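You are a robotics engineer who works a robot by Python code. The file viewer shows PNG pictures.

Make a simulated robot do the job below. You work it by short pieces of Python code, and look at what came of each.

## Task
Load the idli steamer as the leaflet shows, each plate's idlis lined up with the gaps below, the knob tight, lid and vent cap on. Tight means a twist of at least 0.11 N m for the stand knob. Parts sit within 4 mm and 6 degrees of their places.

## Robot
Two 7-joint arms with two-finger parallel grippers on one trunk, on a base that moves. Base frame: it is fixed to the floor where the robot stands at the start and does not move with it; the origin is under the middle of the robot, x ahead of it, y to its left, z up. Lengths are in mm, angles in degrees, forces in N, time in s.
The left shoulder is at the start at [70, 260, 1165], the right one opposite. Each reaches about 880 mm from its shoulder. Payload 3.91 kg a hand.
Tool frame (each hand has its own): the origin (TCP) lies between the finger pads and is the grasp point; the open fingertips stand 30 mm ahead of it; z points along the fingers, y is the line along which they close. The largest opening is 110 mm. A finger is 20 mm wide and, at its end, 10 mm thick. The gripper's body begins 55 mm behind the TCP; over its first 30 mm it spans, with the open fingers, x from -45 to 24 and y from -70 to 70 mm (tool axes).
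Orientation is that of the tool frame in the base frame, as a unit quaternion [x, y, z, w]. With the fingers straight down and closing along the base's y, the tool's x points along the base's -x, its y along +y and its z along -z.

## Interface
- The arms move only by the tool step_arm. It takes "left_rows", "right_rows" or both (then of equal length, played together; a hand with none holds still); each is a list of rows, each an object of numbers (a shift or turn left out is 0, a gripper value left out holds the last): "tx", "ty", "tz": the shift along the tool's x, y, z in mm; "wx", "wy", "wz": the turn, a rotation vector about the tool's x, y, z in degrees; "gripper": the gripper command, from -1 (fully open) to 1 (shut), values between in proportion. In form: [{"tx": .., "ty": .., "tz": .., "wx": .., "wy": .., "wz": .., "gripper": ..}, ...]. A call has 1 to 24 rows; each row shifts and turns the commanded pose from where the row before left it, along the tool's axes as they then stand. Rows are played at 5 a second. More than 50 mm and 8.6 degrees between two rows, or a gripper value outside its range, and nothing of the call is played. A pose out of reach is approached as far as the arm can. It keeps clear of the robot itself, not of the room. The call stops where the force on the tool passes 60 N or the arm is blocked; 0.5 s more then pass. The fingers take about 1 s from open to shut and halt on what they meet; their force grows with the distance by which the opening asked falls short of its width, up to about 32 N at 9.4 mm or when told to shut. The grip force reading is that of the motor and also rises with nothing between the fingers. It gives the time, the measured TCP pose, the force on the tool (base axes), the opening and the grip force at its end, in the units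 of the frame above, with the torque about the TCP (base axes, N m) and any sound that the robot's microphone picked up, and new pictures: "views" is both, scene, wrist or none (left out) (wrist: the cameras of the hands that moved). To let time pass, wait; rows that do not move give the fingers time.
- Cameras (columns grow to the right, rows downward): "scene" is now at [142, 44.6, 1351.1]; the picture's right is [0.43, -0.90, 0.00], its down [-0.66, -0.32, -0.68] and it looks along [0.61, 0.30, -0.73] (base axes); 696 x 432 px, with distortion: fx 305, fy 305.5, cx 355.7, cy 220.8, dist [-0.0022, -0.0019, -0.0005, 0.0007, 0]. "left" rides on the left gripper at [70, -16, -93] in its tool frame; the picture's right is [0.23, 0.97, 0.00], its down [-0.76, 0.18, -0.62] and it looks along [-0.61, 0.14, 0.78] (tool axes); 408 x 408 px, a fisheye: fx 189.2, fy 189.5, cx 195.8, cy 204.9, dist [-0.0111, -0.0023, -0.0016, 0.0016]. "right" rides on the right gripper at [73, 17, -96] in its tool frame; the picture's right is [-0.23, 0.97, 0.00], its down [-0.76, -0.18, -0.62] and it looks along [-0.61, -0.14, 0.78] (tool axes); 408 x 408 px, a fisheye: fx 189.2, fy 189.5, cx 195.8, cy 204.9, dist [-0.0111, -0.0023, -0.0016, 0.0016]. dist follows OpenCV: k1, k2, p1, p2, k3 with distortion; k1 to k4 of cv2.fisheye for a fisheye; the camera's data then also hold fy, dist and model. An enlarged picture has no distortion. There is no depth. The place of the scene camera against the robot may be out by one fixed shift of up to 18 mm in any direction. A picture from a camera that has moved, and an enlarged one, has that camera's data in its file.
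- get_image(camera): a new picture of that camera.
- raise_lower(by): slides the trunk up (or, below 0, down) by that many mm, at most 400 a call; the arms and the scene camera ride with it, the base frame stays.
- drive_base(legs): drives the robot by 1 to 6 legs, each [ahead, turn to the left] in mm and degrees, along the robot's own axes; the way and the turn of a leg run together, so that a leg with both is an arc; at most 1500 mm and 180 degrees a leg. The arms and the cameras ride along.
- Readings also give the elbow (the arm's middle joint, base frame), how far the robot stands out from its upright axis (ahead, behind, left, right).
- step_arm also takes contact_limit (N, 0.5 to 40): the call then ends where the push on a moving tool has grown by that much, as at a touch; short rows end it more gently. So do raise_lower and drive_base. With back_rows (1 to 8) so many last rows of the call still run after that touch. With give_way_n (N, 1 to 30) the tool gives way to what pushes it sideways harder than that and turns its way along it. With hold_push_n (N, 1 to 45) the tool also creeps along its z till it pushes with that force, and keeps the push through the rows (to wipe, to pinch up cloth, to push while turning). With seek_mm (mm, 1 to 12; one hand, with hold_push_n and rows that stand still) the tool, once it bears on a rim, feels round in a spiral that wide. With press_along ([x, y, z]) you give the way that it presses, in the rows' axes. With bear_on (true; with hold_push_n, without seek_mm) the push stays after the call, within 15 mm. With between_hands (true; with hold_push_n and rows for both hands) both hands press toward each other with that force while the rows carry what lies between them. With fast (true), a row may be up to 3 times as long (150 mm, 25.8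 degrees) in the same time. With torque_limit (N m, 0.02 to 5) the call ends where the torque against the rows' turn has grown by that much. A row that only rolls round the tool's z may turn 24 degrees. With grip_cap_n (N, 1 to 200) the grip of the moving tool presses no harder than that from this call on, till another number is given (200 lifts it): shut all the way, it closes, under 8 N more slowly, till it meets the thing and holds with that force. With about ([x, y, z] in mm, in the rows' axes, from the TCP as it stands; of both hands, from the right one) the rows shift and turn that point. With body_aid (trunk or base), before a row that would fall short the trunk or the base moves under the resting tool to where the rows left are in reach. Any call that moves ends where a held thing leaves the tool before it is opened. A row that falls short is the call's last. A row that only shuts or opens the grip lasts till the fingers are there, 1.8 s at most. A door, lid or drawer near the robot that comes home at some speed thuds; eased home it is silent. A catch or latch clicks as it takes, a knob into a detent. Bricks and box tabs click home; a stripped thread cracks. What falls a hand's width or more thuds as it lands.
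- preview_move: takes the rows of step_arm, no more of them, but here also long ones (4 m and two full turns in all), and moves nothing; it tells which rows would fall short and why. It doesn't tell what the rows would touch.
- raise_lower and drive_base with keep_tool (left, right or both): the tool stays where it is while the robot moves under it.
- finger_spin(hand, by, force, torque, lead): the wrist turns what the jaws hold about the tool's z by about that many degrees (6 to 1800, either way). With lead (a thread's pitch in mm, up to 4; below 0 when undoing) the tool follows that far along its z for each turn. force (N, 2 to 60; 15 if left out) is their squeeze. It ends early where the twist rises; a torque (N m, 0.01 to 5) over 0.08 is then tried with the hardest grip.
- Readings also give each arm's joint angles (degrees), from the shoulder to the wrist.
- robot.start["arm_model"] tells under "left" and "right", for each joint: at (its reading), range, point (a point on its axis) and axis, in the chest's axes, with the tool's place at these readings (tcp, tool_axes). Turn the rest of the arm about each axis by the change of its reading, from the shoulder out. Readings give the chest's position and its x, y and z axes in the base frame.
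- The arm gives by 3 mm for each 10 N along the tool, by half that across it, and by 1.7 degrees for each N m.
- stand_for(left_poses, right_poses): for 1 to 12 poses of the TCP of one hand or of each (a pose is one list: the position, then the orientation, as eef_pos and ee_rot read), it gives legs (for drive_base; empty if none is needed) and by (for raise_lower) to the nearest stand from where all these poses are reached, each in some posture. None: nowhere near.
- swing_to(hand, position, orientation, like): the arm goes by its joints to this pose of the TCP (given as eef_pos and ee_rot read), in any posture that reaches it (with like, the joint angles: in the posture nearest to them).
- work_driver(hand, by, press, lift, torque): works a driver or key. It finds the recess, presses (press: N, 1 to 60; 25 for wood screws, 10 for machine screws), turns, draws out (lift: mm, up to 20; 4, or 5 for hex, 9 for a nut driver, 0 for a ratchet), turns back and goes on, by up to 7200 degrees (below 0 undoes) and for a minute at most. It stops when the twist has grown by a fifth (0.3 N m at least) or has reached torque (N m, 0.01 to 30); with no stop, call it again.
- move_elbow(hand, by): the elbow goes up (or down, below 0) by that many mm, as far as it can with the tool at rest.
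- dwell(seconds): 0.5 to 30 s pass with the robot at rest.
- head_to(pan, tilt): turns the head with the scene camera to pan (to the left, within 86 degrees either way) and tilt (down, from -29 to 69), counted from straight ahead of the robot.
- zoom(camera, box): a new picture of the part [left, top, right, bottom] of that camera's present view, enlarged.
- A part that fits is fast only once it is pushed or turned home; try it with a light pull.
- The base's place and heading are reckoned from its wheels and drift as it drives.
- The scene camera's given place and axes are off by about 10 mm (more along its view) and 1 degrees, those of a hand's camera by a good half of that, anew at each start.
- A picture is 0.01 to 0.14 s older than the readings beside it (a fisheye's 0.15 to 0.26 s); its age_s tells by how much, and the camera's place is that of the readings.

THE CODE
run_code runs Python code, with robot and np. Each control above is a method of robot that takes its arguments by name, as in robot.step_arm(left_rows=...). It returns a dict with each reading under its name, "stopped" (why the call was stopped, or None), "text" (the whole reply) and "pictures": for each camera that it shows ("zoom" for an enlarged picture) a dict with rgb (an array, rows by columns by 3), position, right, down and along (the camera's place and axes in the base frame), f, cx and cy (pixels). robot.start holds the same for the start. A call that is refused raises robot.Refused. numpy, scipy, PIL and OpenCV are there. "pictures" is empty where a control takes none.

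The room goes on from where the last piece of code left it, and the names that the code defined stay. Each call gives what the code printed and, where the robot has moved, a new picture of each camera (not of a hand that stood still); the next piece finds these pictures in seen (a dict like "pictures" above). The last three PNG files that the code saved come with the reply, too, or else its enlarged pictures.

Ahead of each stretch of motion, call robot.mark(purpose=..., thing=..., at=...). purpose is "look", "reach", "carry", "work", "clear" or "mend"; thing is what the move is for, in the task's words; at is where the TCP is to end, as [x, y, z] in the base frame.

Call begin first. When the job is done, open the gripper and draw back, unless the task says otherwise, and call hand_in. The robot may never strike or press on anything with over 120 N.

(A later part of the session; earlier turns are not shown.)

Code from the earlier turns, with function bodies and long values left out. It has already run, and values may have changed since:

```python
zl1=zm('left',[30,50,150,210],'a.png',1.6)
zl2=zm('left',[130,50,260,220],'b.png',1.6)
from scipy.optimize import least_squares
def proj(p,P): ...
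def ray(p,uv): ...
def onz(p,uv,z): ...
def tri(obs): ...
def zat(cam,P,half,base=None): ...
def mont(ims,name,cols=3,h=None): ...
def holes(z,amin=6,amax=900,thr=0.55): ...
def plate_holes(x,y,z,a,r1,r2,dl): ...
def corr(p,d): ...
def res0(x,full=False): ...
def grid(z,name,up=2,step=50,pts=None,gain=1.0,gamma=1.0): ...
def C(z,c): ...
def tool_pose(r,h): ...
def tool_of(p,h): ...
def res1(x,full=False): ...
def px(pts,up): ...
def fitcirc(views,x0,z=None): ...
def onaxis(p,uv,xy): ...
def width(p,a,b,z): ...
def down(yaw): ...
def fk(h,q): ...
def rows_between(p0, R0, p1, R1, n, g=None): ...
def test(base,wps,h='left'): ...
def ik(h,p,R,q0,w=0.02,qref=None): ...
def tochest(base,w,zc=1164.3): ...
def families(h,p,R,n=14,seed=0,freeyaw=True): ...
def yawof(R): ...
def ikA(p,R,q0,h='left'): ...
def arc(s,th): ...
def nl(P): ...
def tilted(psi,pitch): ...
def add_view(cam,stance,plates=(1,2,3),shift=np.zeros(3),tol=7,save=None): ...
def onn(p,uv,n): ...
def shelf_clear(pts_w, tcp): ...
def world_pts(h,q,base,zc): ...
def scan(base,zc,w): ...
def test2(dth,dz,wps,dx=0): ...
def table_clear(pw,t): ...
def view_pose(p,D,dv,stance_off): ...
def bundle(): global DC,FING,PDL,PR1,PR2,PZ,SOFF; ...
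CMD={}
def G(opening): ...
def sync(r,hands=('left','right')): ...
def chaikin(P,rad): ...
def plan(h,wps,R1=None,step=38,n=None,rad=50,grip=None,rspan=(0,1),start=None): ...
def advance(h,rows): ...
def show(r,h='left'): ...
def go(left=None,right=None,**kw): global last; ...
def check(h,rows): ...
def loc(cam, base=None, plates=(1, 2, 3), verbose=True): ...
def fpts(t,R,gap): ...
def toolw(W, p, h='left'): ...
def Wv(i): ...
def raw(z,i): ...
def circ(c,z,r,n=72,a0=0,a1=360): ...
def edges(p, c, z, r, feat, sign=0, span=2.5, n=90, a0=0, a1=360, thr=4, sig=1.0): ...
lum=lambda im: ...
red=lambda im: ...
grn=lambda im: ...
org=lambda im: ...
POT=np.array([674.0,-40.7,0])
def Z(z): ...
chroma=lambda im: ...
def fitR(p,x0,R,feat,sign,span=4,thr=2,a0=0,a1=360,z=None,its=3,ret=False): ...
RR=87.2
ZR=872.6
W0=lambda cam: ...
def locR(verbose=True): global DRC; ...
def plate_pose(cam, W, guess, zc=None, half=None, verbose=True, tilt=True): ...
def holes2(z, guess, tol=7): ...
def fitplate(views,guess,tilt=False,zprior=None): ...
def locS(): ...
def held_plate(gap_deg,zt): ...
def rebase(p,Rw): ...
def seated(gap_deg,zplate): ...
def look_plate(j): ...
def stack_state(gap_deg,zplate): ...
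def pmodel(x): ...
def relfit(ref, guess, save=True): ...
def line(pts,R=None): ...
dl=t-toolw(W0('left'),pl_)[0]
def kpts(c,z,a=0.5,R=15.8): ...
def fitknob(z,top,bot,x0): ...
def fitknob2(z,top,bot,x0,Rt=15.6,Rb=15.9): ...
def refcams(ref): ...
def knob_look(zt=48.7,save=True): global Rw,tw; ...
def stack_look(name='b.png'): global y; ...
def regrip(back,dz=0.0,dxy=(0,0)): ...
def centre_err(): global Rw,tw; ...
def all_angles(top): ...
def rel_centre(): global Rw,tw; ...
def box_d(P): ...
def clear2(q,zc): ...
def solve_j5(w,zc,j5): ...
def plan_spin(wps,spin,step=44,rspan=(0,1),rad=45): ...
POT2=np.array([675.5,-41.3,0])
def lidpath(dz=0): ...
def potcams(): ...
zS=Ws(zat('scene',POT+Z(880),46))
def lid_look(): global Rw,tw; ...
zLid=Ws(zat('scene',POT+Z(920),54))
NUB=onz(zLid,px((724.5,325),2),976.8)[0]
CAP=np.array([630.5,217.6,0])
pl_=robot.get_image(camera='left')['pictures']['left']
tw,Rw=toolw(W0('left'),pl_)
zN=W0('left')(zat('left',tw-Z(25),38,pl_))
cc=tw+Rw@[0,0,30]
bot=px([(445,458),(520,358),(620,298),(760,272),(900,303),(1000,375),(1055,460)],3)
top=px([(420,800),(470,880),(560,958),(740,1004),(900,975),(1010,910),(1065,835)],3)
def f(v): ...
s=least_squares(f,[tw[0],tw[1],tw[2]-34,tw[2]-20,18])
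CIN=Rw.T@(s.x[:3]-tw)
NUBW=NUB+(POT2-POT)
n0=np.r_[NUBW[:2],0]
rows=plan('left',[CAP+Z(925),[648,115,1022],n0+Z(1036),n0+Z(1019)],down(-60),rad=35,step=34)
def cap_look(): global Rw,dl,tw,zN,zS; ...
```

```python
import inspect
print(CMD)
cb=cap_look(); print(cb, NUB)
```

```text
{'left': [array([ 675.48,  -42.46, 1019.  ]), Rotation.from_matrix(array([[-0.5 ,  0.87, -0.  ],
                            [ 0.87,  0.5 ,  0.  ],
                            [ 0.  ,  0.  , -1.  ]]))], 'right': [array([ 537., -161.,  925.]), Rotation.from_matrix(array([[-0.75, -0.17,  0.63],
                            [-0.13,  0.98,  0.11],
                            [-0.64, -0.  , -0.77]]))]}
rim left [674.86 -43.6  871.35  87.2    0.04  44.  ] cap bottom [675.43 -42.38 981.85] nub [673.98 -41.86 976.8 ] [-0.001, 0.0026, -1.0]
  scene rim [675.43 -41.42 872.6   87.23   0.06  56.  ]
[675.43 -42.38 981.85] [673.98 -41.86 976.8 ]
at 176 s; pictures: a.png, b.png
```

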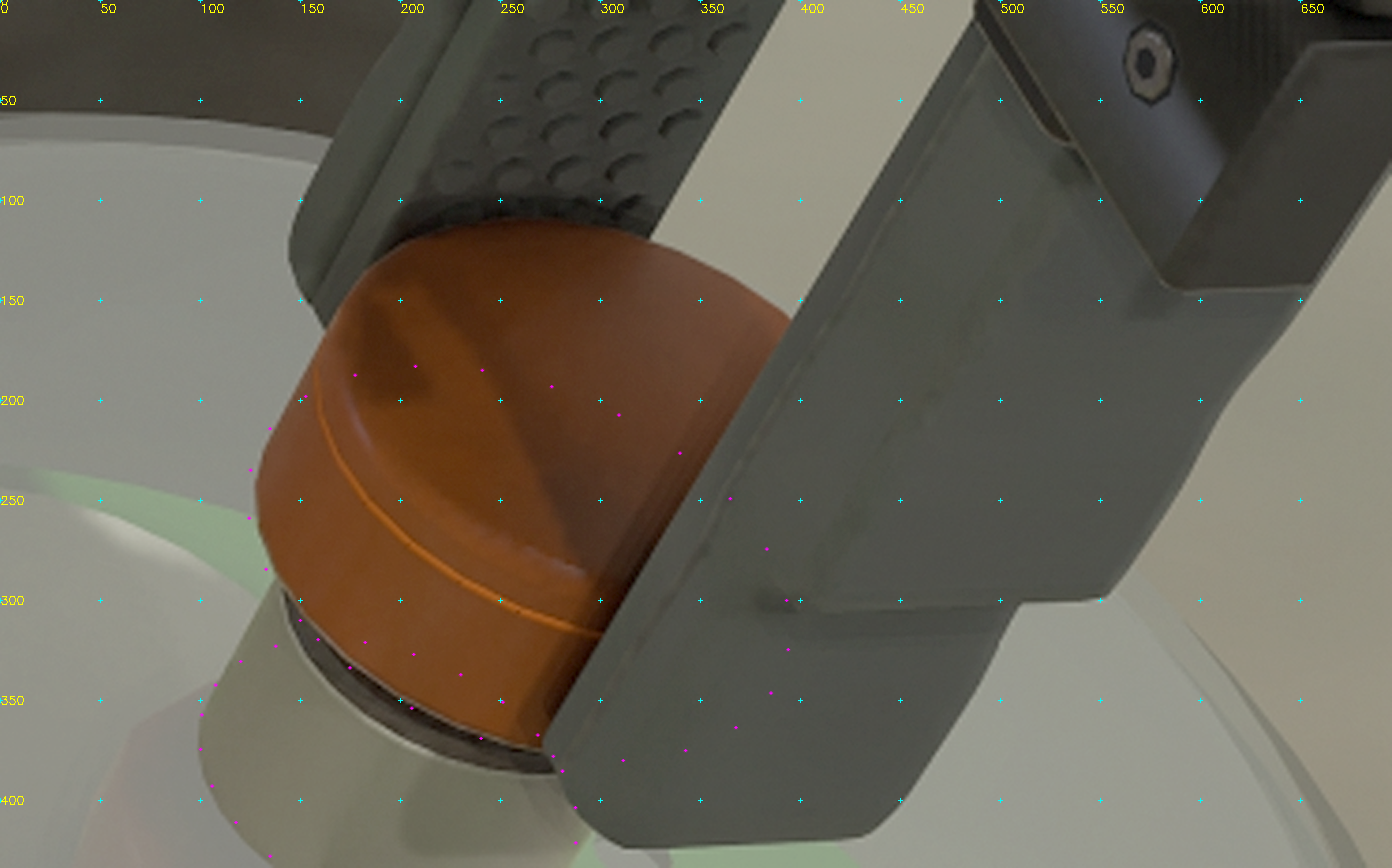

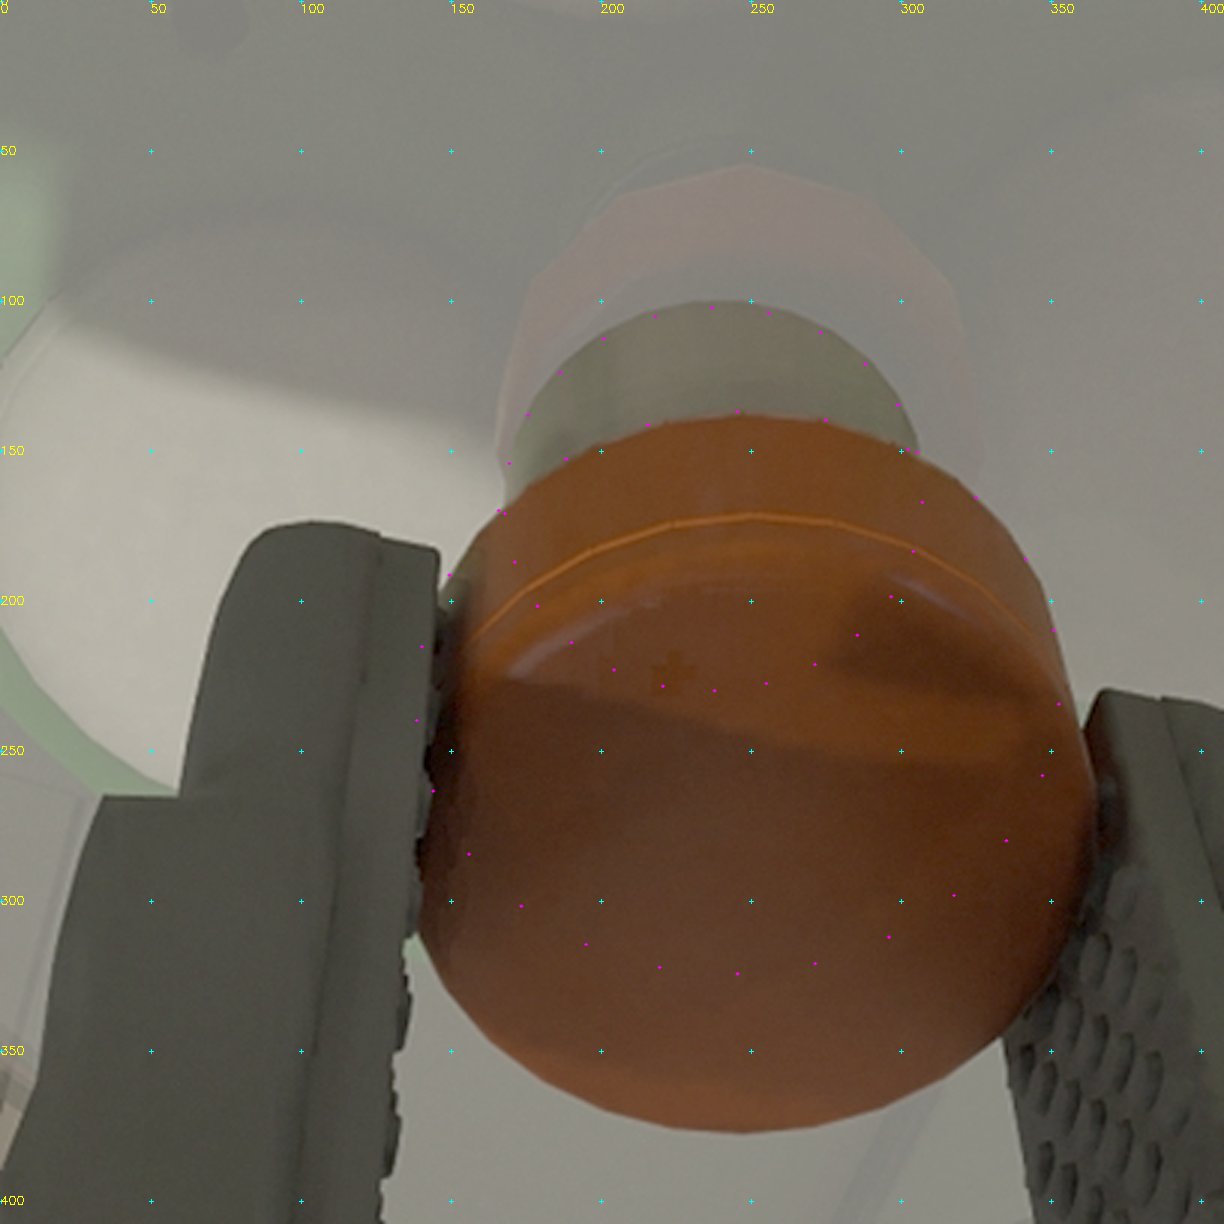

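```python
robot.mark(purpose='carry',thing='vent cap',at=[675.5,-45,998])
CMD['left'][0]=cb.copy()
x,y=NUB[0],NUB[1]+0.15
rows=line([[x,y,980],[x,y,977.5],[x,y,975],[x,y,972],[x,y,969],[x,y,966],[x,y,963],[x,y,961]])+[dict(tz=0)]
r=go(rows,contact_limit=5)
print(r['stopped'])
cb=cap_look()
```

```text
t 177.8 left [675.8, -42.8, 997.4] cmd [673.98 -41.71 961.  ] yaw -59.9 z [-0.001, 0.003, -1.0] F [-0.9, -1.6, -0.2] T [0.01, -0.01, -0.02] gap 34.4 gf 32.1 
   q [109.0, -15.4, -121.1, 56.5, -69.1, 34.9, 103.8] elbow [504.1, 132.3, 1301.6] chest z 1200.5 ["left joints allow a turn about the tool's z of: [300.0, -80.0]"]
None
rim left [675.47 -42.63 870.85  87.2    0.06  47.  ] cap bottom [674.25 -40.45 965.09] nub [673.98 -41.86 976.8 ] [-0.0006, 0.002, -1.0]
  scene rim [675.5  -41.25 872.6   87.23   0.05  56.  ]
at 178 s; pictures: scene, left, a.png, b.png
```

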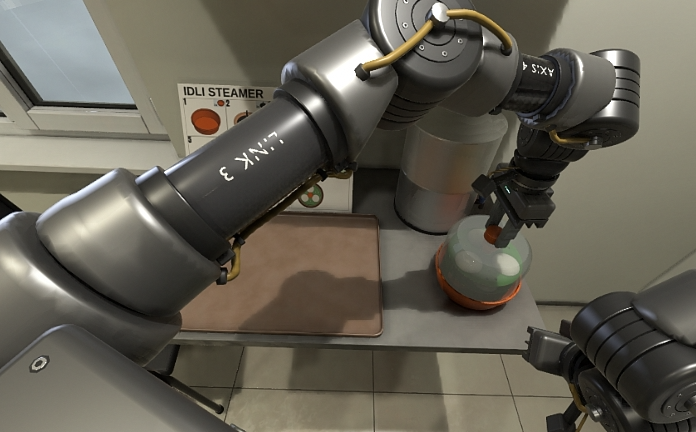

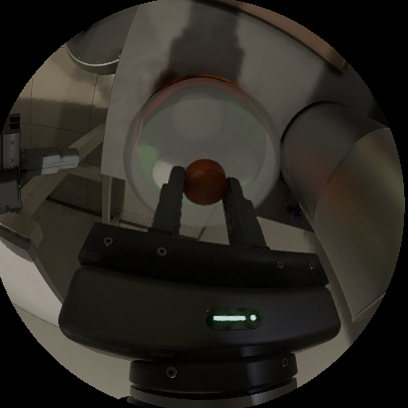

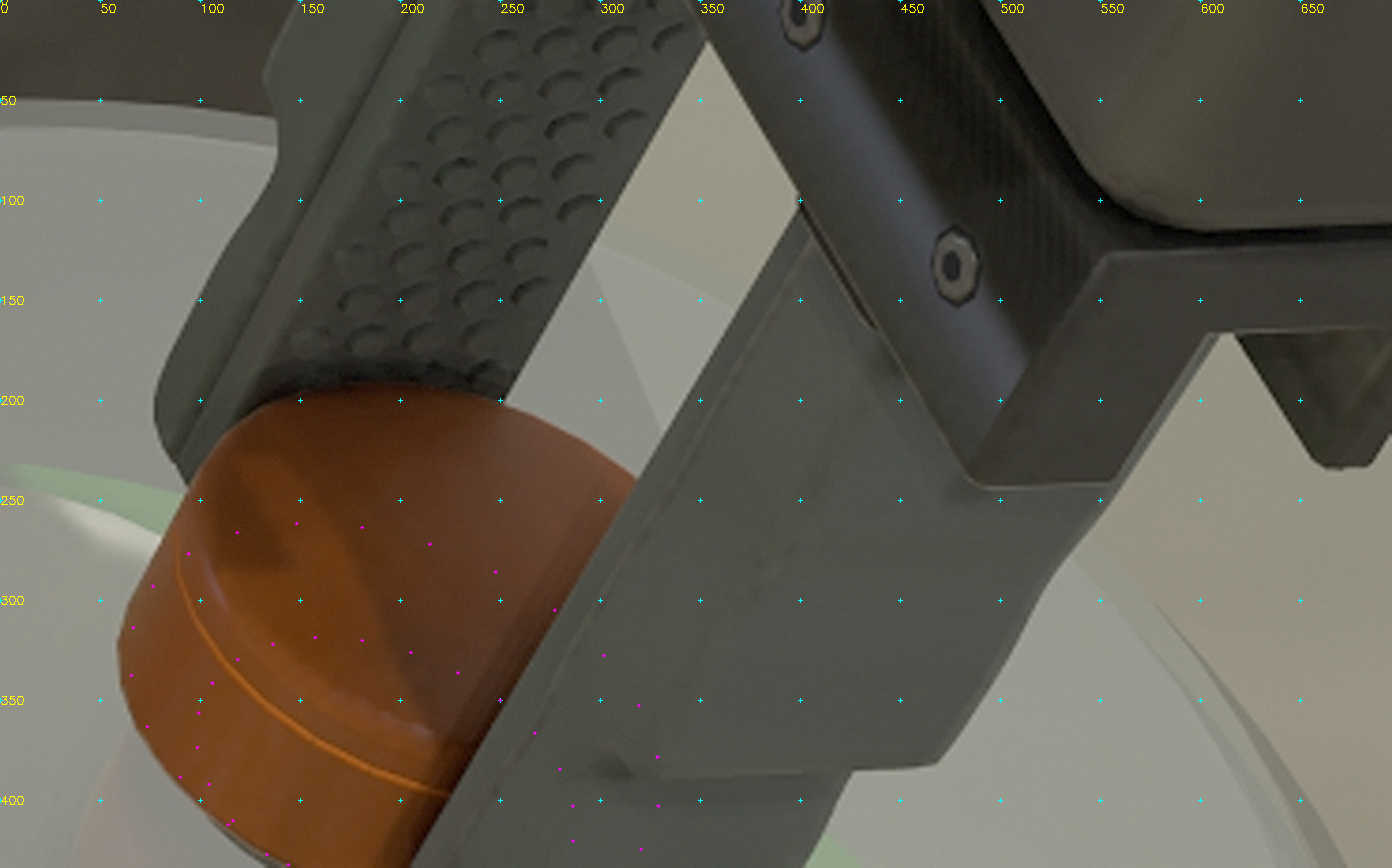

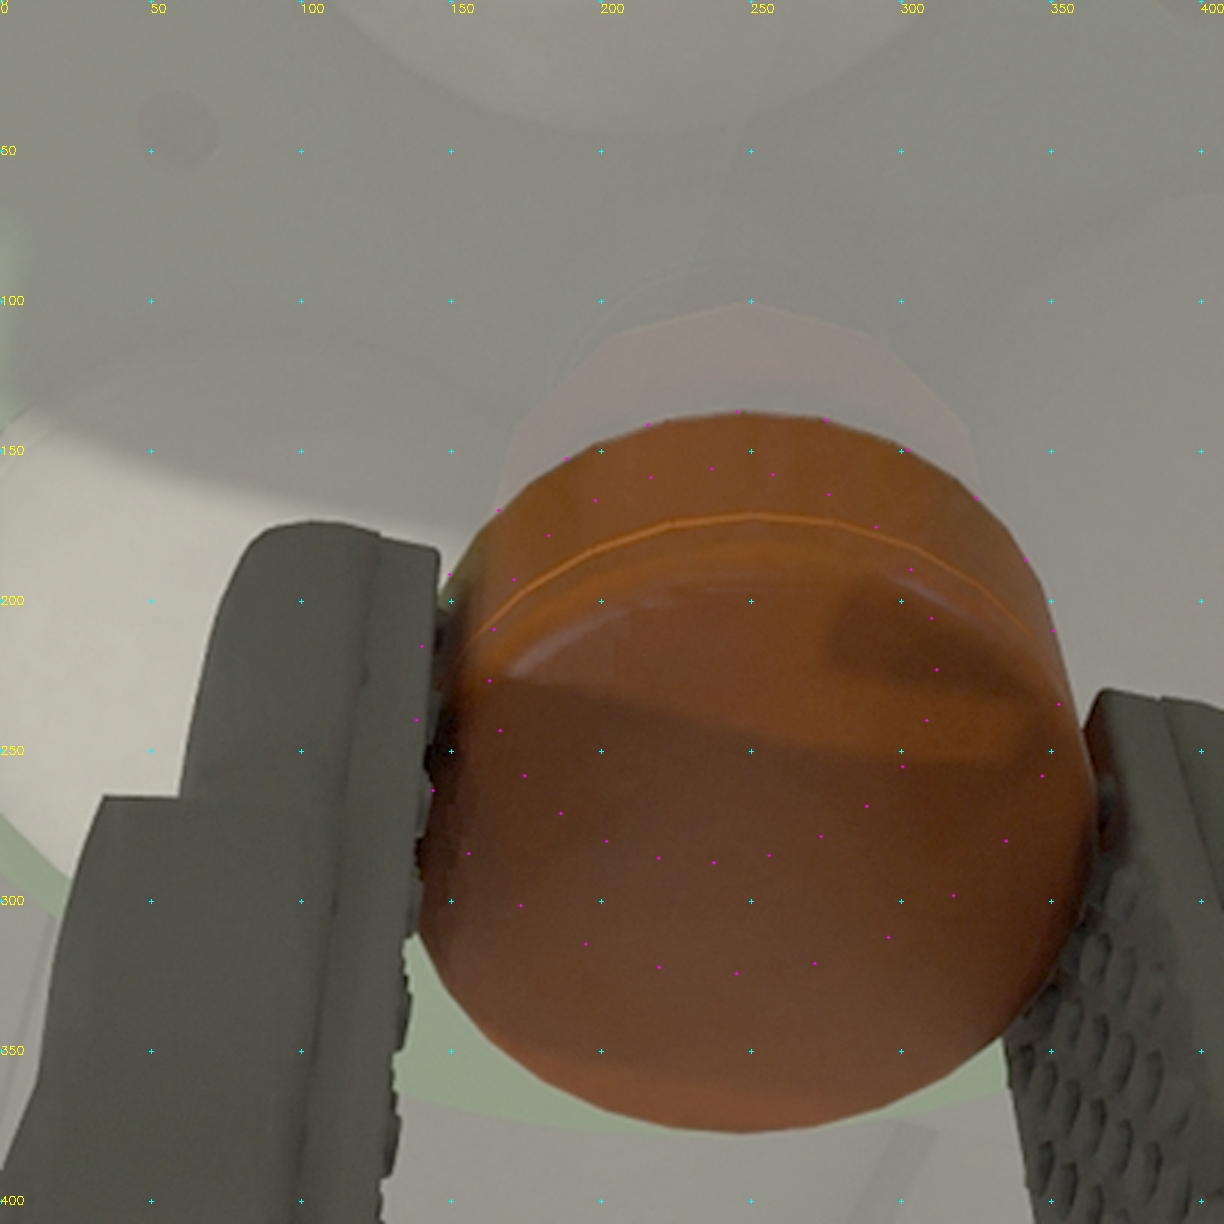

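```python
robot.mark(purpose='work',thing='vent cap',at=[675.8,-42.8,994])
r=go([dict(tz=0)]*7,hold_push_n=14)
print(r['stopped']); print(r['text'][:1500])
cb=cap_look()
```

```text
t 179.4 left [675.7, -42.7, 997.1] cmd [675.7 -42.7 997.1] yaw -59.8 z [0.001, 0.002, -1.0] F [1.7, -0.1, 13.8] T [0.03, 0.08, -0.02] gap 34.4 gf 31.4 
   q [108.8, -15.5, -121.1, 56.1, -69.1, 34.8, 103.6] elbow [502.5, 129.1, 1300.8] chest z 1200.8 ["left joints allow a turn about the tool's z of: [300.0, -80.0]", 'heard: snap']
None
clock: 179.4
left_eef_pos: [675.7, -42.7, 997.1]
left_ee_rot: [0.499, 0.867, 0.001, 0.0]
left_wrist_force: [1.7, -0.1, 13.8]
left_mean force: [0.34, -0.26, 12.23]
left_ft_torque: [0.03, 0.08, -0.02]
left_finger_gap: 34.4
left_grip_force: 31.4
left_joint angles: [108.8, -15.5, -121.1, 56.1, -69.1, 34.8, 103.6]
left_elbow: [502.5, 129.1, 1300.8]
right_eef_pos: [532.8, -159.7, 924.0]
right_ee_rot: [-0.081, 0.936, 0.03, 0.34]
right_wrist_force: [0.8, 0.4, 0.1]
right_mean force: [0.1, -0.07, 0.14]
right_ft_torque: [0.0, 0.0, -0.01]
right_finger_gap: 0.0
right_grip_force: 16.8
right_joint angles: [109.3, 4.3, -137.2, 141.5, -67.0, -54.8, -145.0]
right_elbow: [522.1, -271.0, 1304.8]
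left joints allow a turn about the tool's z of: [300.0, -80.0]
trunk travel left (down, up): [-710.0, 230.0]
robot x, y, heading: [86.9, 0.7, -0.2]
stands out: [648.0, 284.0, 330.0, 349.0]
chest position: [86.5, 0.7, 1200.8]
chest axes: [[1.0, -0.0061, 0.0013], [0.0061, 1.0, 0.0001], [-0.0013, 0.0, 1.0]]
head pan, tilt: [25.8, 47.1]
heard: snap
stops so far: 1
rim left [675.94 -41.99 870.86  87.2    0.06  45.  ] cap bottom [674.71 -39.65 963.78] nub [673.98 -41.86 976.8 ] [0.0024, 0.0011, -1.0]
  scene rim [675.45 -41.21 872.6   87.23   0.04  56.  ]
at 179 s; pictures: scene, a.png, b.png
```

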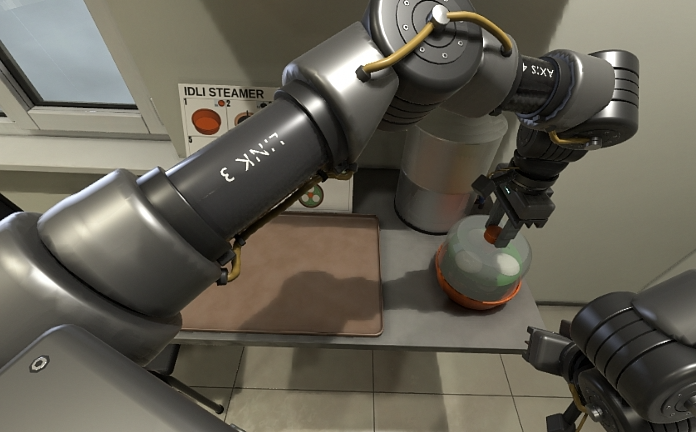

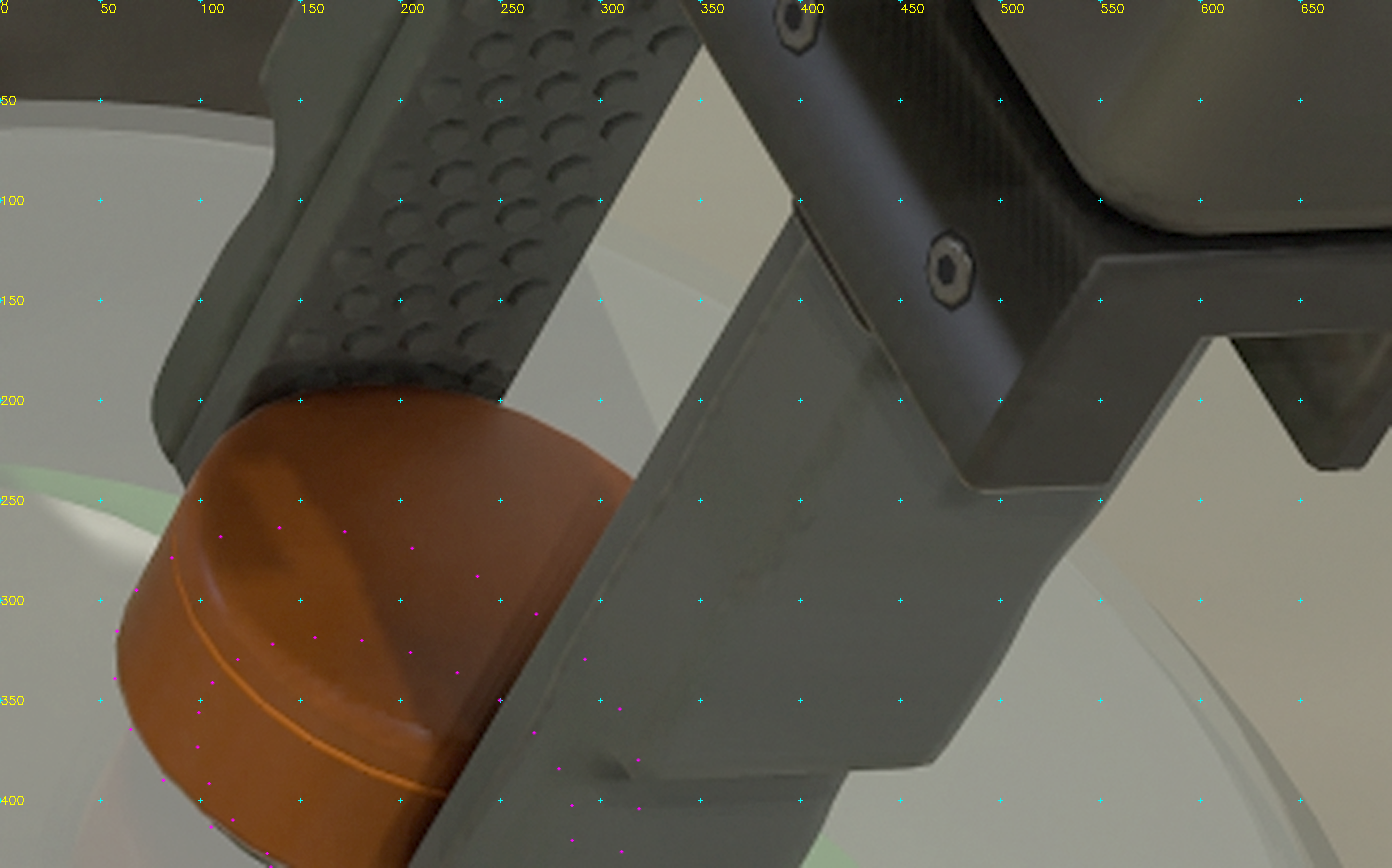

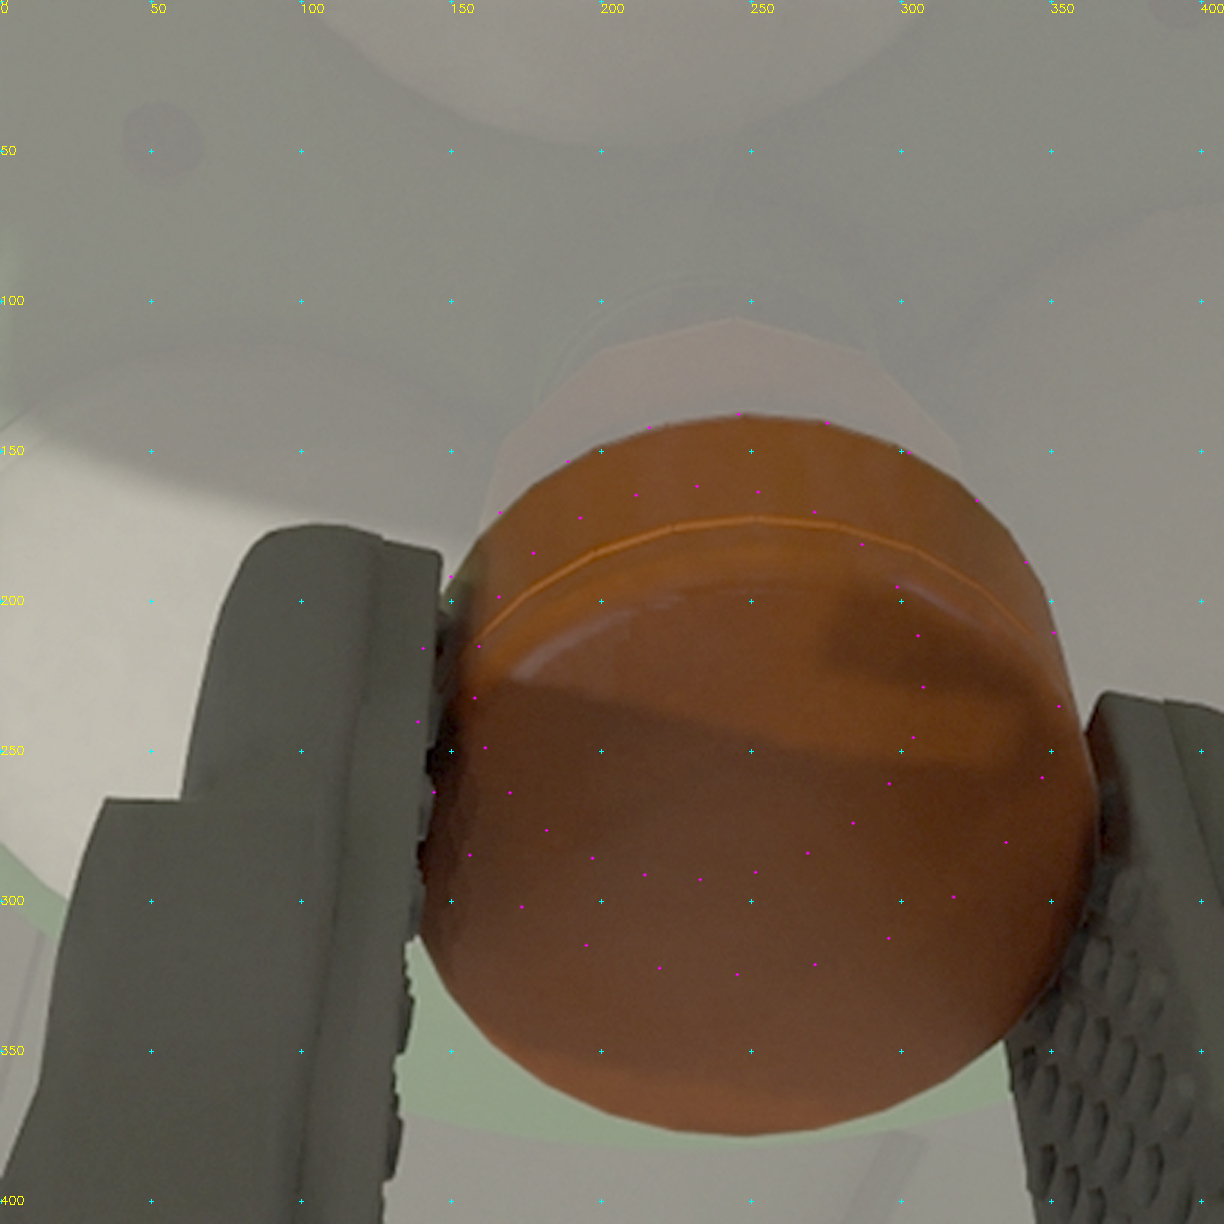

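```python
import os,glob
print(os.getcwd())
for f in sorted(glob.glob('*.png'),key=os.path.getmtime): print(f,os.path.getsize(f))
def isimg(v): return isinstance(v,dict) and 'rgb' in v
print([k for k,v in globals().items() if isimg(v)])
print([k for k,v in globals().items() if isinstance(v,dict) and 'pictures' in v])
```

```text
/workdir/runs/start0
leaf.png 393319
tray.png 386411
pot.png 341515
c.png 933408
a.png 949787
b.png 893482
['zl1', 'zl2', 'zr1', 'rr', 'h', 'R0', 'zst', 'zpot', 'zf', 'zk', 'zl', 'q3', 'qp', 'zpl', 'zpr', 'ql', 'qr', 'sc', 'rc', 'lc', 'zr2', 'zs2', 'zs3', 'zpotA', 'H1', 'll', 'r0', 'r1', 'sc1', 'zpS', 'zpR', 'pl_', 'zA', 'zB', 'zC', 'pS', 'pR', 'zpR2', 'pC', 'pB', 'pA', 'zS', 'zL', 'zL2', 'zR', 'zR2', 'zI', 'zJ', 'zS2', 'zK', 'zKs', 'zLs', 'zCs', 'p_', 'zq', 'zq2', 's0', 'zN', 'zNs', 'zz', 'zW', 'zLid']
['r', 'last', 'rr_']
at 179 s; pictures: none, as the robot has not moved
```

View /workdir/runs/start0/leaf.png

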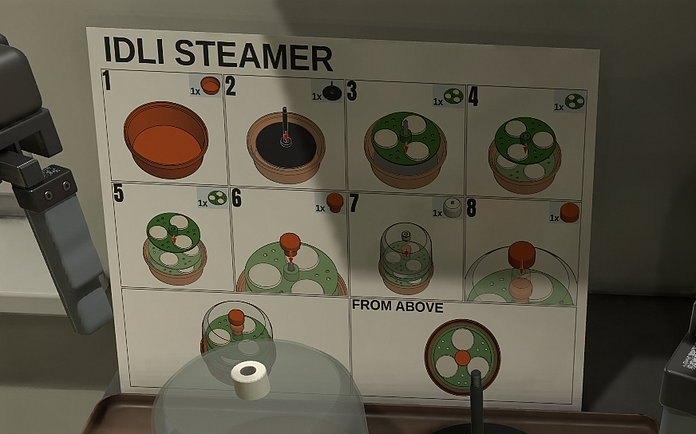

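```python
from PIL import Image
Image.fromarray(zl1['rgb']).resize((1392,864)).save('a.png')
Image.fromarray(zl2['rgb']).resize((1392,864)).save('b.png')
zq=robot.zoom(camera='scene',box=[405,205,565,315])['pictures']['zoom']
Image.fromarray(zq['rgb']).resize((zq['rgb'].shape[1]*2,zq['rgb'].shape[0]*2)).save('c.png')
```

```text
at 179 s; pictures: a.png, b.png, c.png
```

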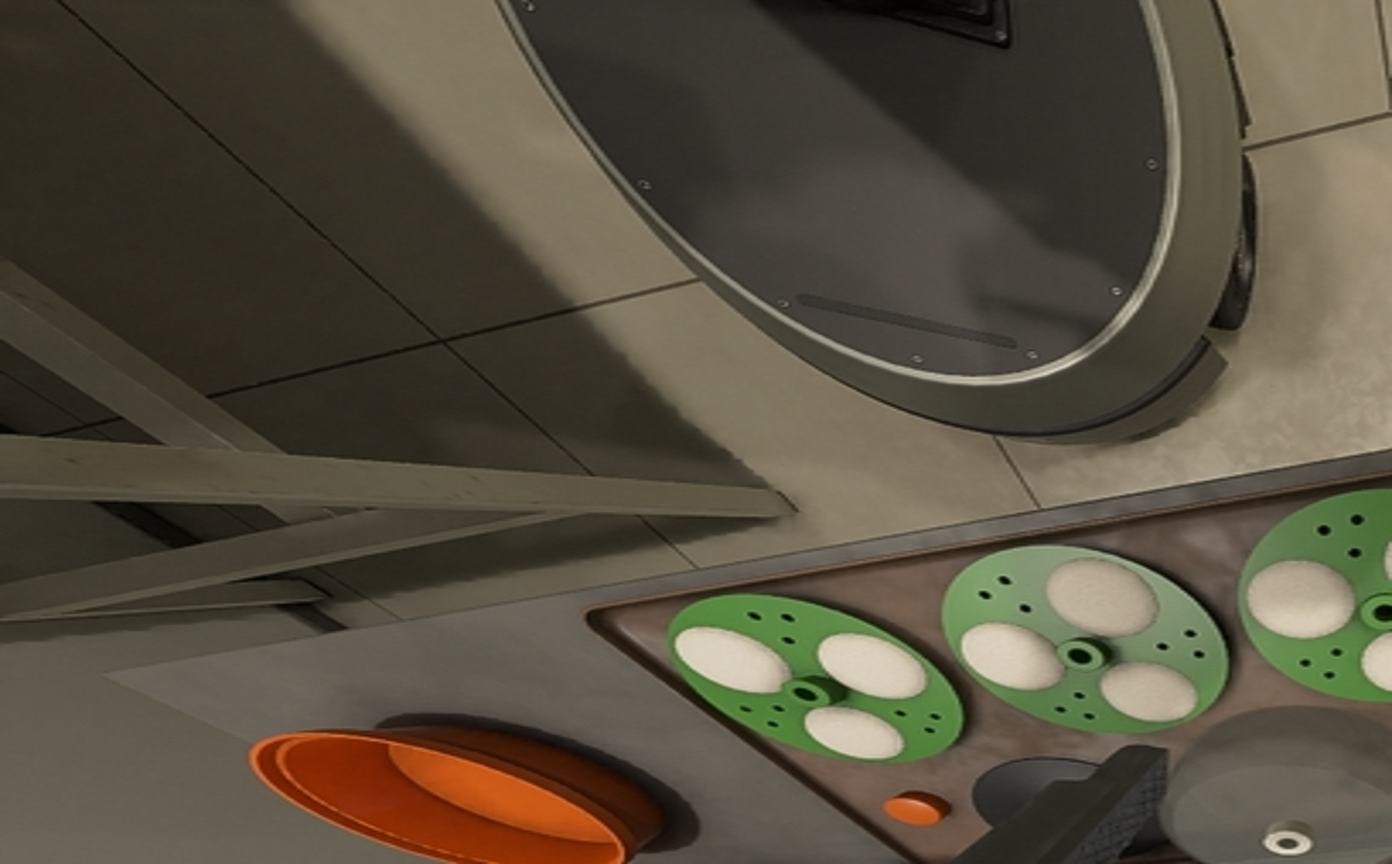

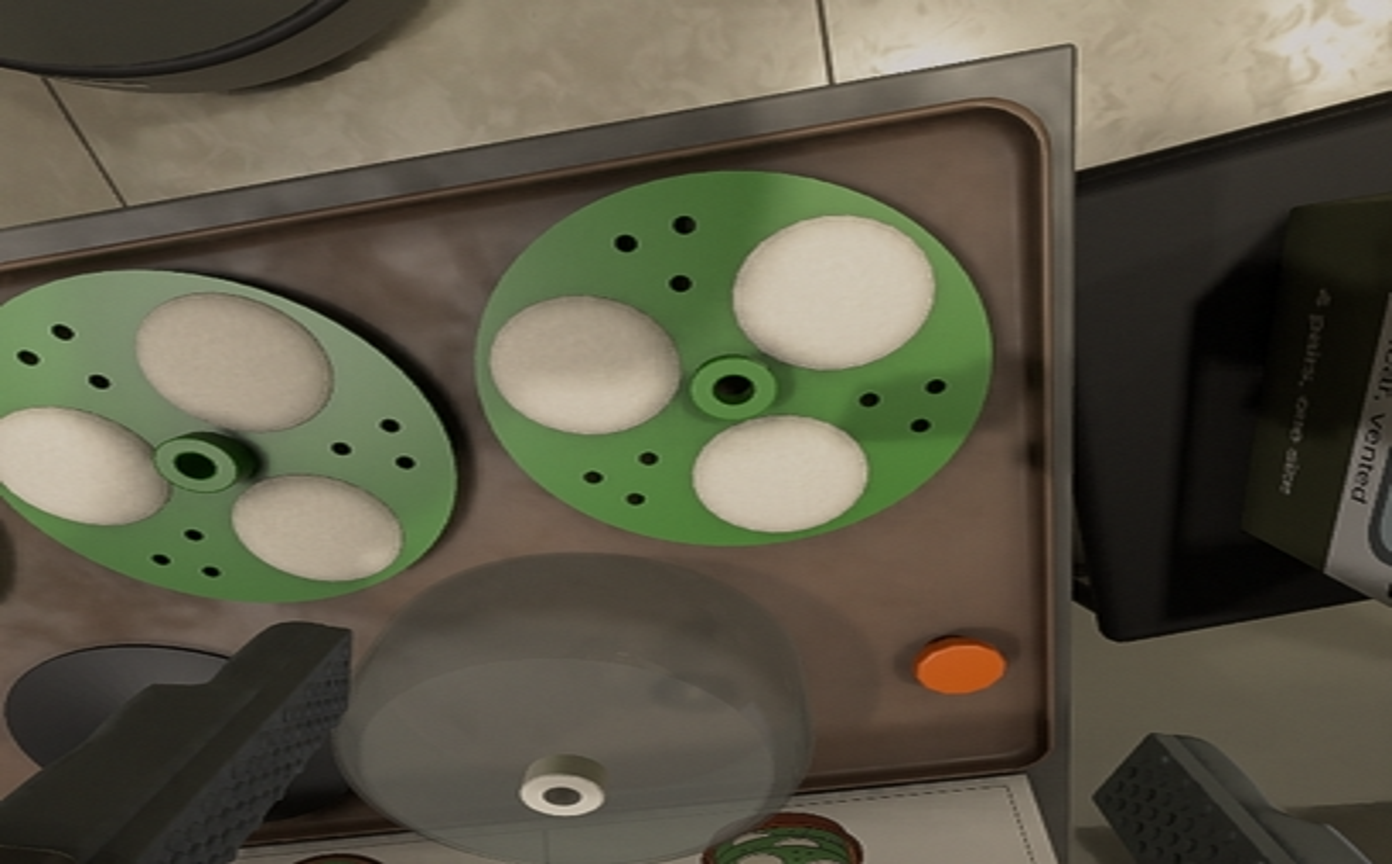

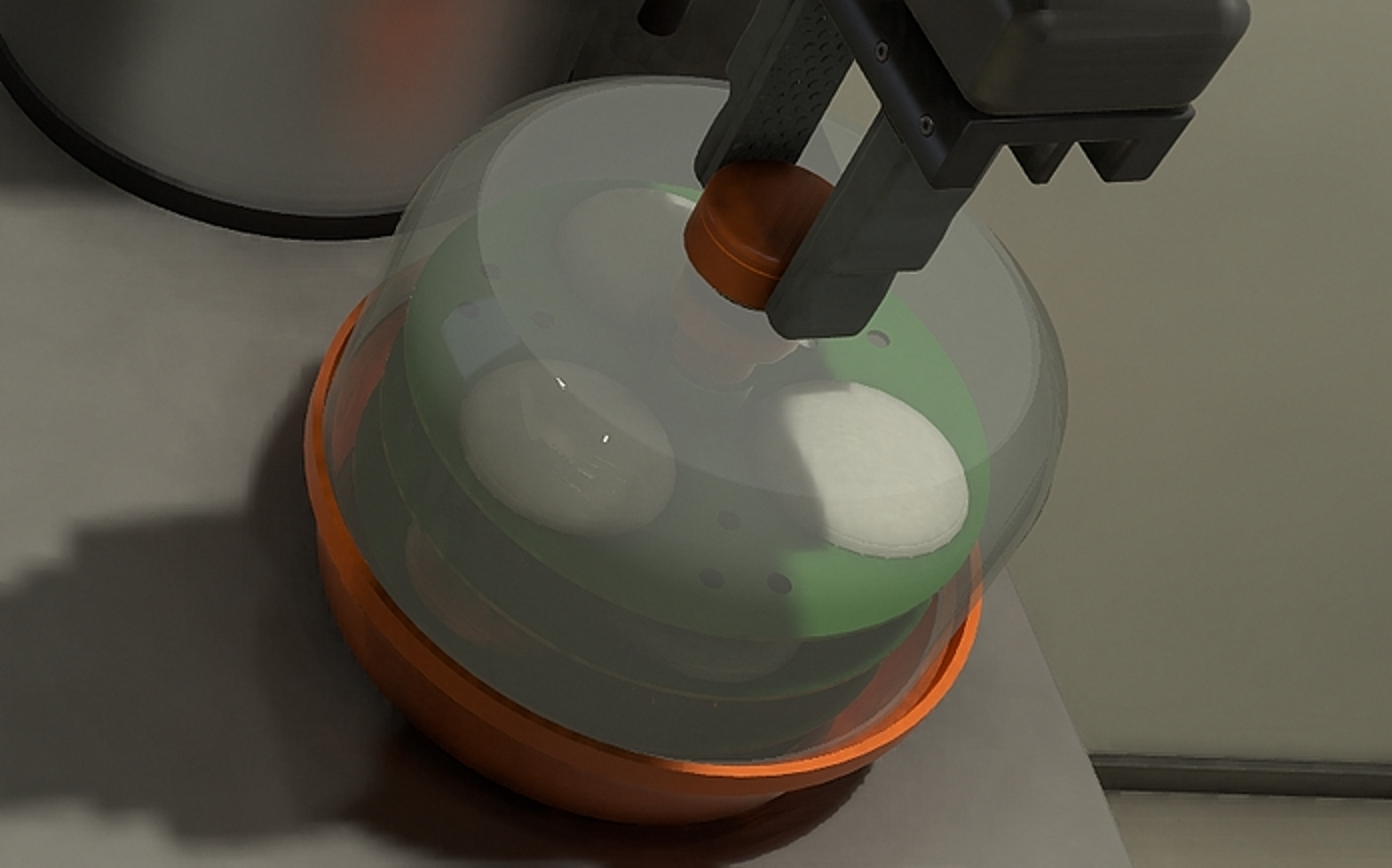

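```python
robot.mark(purpose='work',thing='lid and vent cap',at=[675.7,-42.7,996.5])
r=go([dict(tz=0)]*5,hold_push_n=25)
print(r['stopped'], r.get('left_mean force'))
```

```text
t 180.6 left [675.6, -42.7, 997.0] cmd [675.6 -42.7 997. ] yaw -59.7 z [0.005, 0.001, -1.0] F [-0.4, 0.0, 24.8] T [0.02, 0.04, -0.07] gap 34.4 gf 32.1 
   q [108.7, -15.5, -121.0, 56.1, -69.1, 34.4, 103.7] elbow [502.5, 129.1, 1300.8] chest z 1200.6 ["left joints allow a turn about the tool's z of: [300.0, -80.0]"]
None [0.49, -0.06, 22.2]
at 181 s; pictures: scene
```

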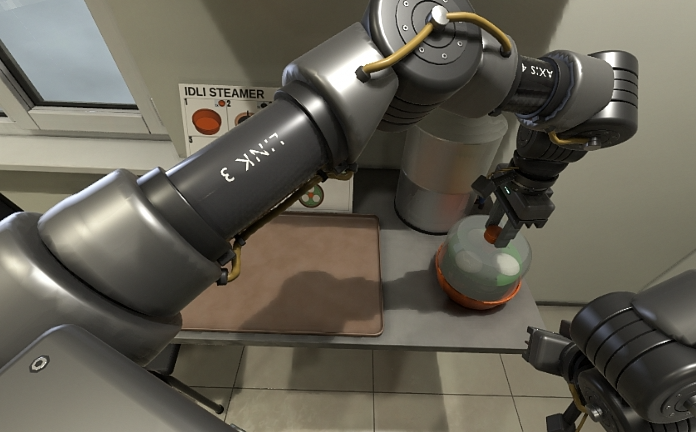

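```python
p0=CMD['left'][0].copy()
rowsL=[dict(tz=0,gripper=G(60)),dict(tz=-2,gripper=G(60))]
save=[CMD['left'][0].copy(),CMD['left'][1]]
pts=[p0+[0,0,10],p0+[0,0,25],p0+[-8,3,40],p0+[-30,12,48],p0+[-60,24,50],p0+[-90,36,50],p0+[-110,44,50],p0+[-118,47,50]]
rr2=line(pts)
for k,w in enumerate(rr2): w['gripper']=G(60) if k<2 else -1
rowsL=[dict(tz=0,gripper=G(60))]+rr2
rowsR=[dict(tz=0,gripper=-1)]+[dict(tz=-d,gripper=-1) for d in (3,6,8,8,6,4,0,0)]
pv=robot.preview_move(left_rows=rowsL,right_rows=rowsR); print(pv['text'])
```

```text
right hand would fall short: row 5, 6 (row 5: joint 3, 4 at its end (1 is at the shoulder); short by 8.0 mm and 0.0 degrees; the last pose is in reach with the trunk moved by 50.0 mm; with body_aid the robot looks for a place from which the rows are in reach)
at 181 s; pictures: scene
```

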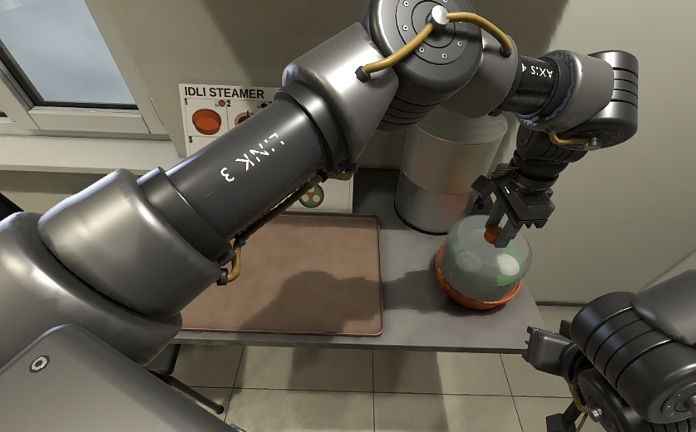

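```python
rowsR=[dict(tz=0,gripper=-1) for _ in rowsL]
pv=robot.preview_move(left_rows=rowsL,right_rows=rowsR); print(pv['text'])
assert 'every row' in pv['text']
robot.mark(purpose='clear',thing='vent cap',at=[float(v) for v in pts[-1]])
r=go(rowsL,rowsR)
print(r['stopped'])
zq=robot.zoom(camera='scene',box=[405,205,565,315])['pictures']['zoom']
Image.fromarray(zq['rgb']).resize((zq['rgb'].shape[1]*2,zq['rgb'].shape[0]*2)).save('c.png')
```

```text
every row is in reach
t 184.8 left [558.3, 3.5, 1035.1] cmd [ 557.6    4.3 1047. ] yaw -59.7 z [0.001, -0.003, -1.0] F [0.2, -0.3, -0.2] T [-0.01, -0.03, -0.05] gap 109.6 gf 0.1 
   q [116.4, 0.8, -106.6, 99.6, -69.5, 23.3, 129.7] elbow [504.8, 233.1, 1358.9] chest z 1199.3 ["left joints allow a turn about the tool's z of: [320.0, -40.0]", "right joints allow a turn about the tool's z of: [320.0, -30.0]"]
t 184.8 right [535.3, -158.7, 923.9] cmd [ 537. -161.  925.] yaw 9.8 z [0.63, 0.111, -0.768] F [-0.4, -0.6, -0.8] T [-0.03, 0.02, -0.02] gap 109.7 gf 0.1 
   q [109.6, 4.3, -137.0, 141.7, -67.0, -54.5, -145.0] elbow [522.8, -269.6, 1307.1] chest z 1199.3 ["left joints allow a turn about the tool's z of: [320.0, -40.0]", "right joints allow a turn about the tool's z of: [320.0, -30.0]"]
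None
at 185 s; pictures: scene, right, left, c.png
```

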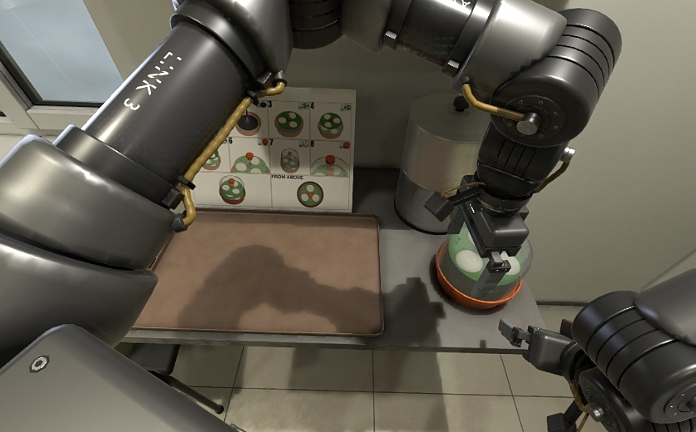

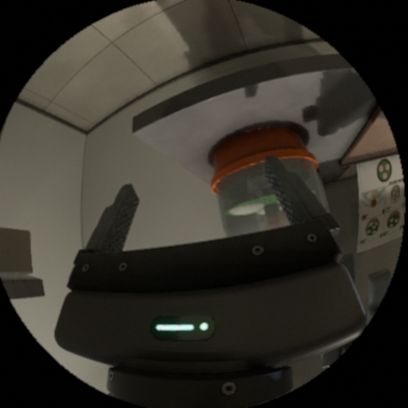

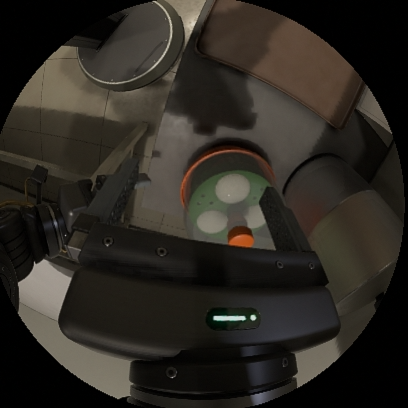

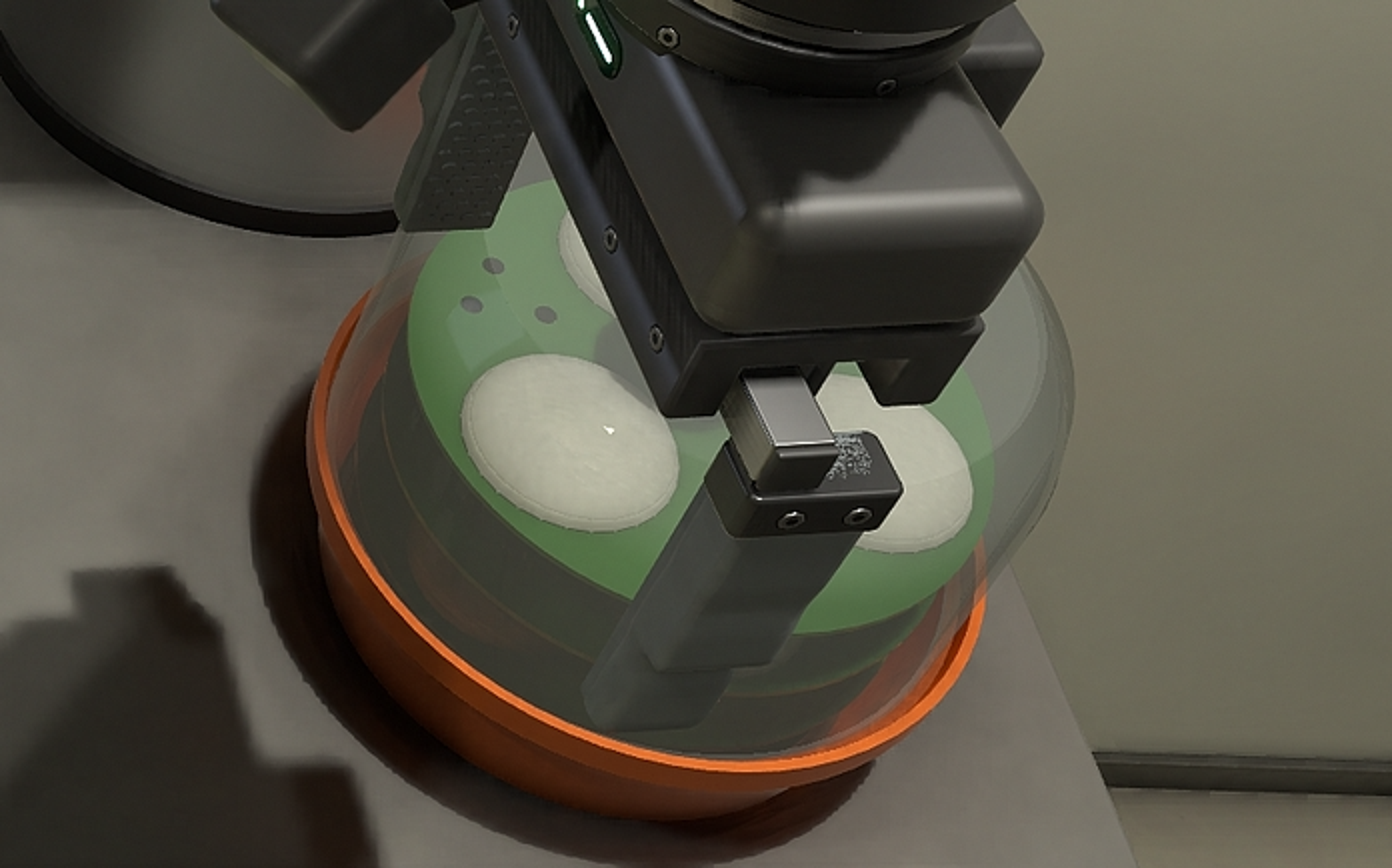

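```python
za=robot.zoom(camera='left',box=[170,135,300,265])['pictures']['zoom']
zb=robot.zoom(camera='right',box=[200,115,340,255])['pictures']['zoom']
Image.fromarray(za['rgb']).resize((1020,1020),Image.LANCZOS).save('a.png')
Image.fromarray(zb['rgb'][::-1,::-1]).resize((1020,1020),Image.LANCZOS).save('b.png')
# overlay of expected cap on left view
pl_=robot.get_image(camera='left')['pictures']['left']
zW=W0('left')(zat('left',POT2+Z(ZR),64,pl_)); a=fitR(zW,POT2+Z(ZR-1),RR,chroma,-1,span=6,thr=1); dl=POT+Z(ZR)-a[:3]; print(a,dl)
zN=W0('left')(zat('left',NUB-dl-Z(5),20,pl_)); zN['position']=zN['position']+dl
pts_=np.r_[circ(NUB,963.8,17.9,24),circ(NUB,979.6,17.9,24)]
grid(zN,'c.png',3,pts=proj(zN,pts_),gamma=0.8)
```

```text
[674.07 -41.57 872.1   87.2    0.07  53.  ] [-0.07  0.87  0.5 ]
at 185 s; pictures: a.png, b.png, c.png
```

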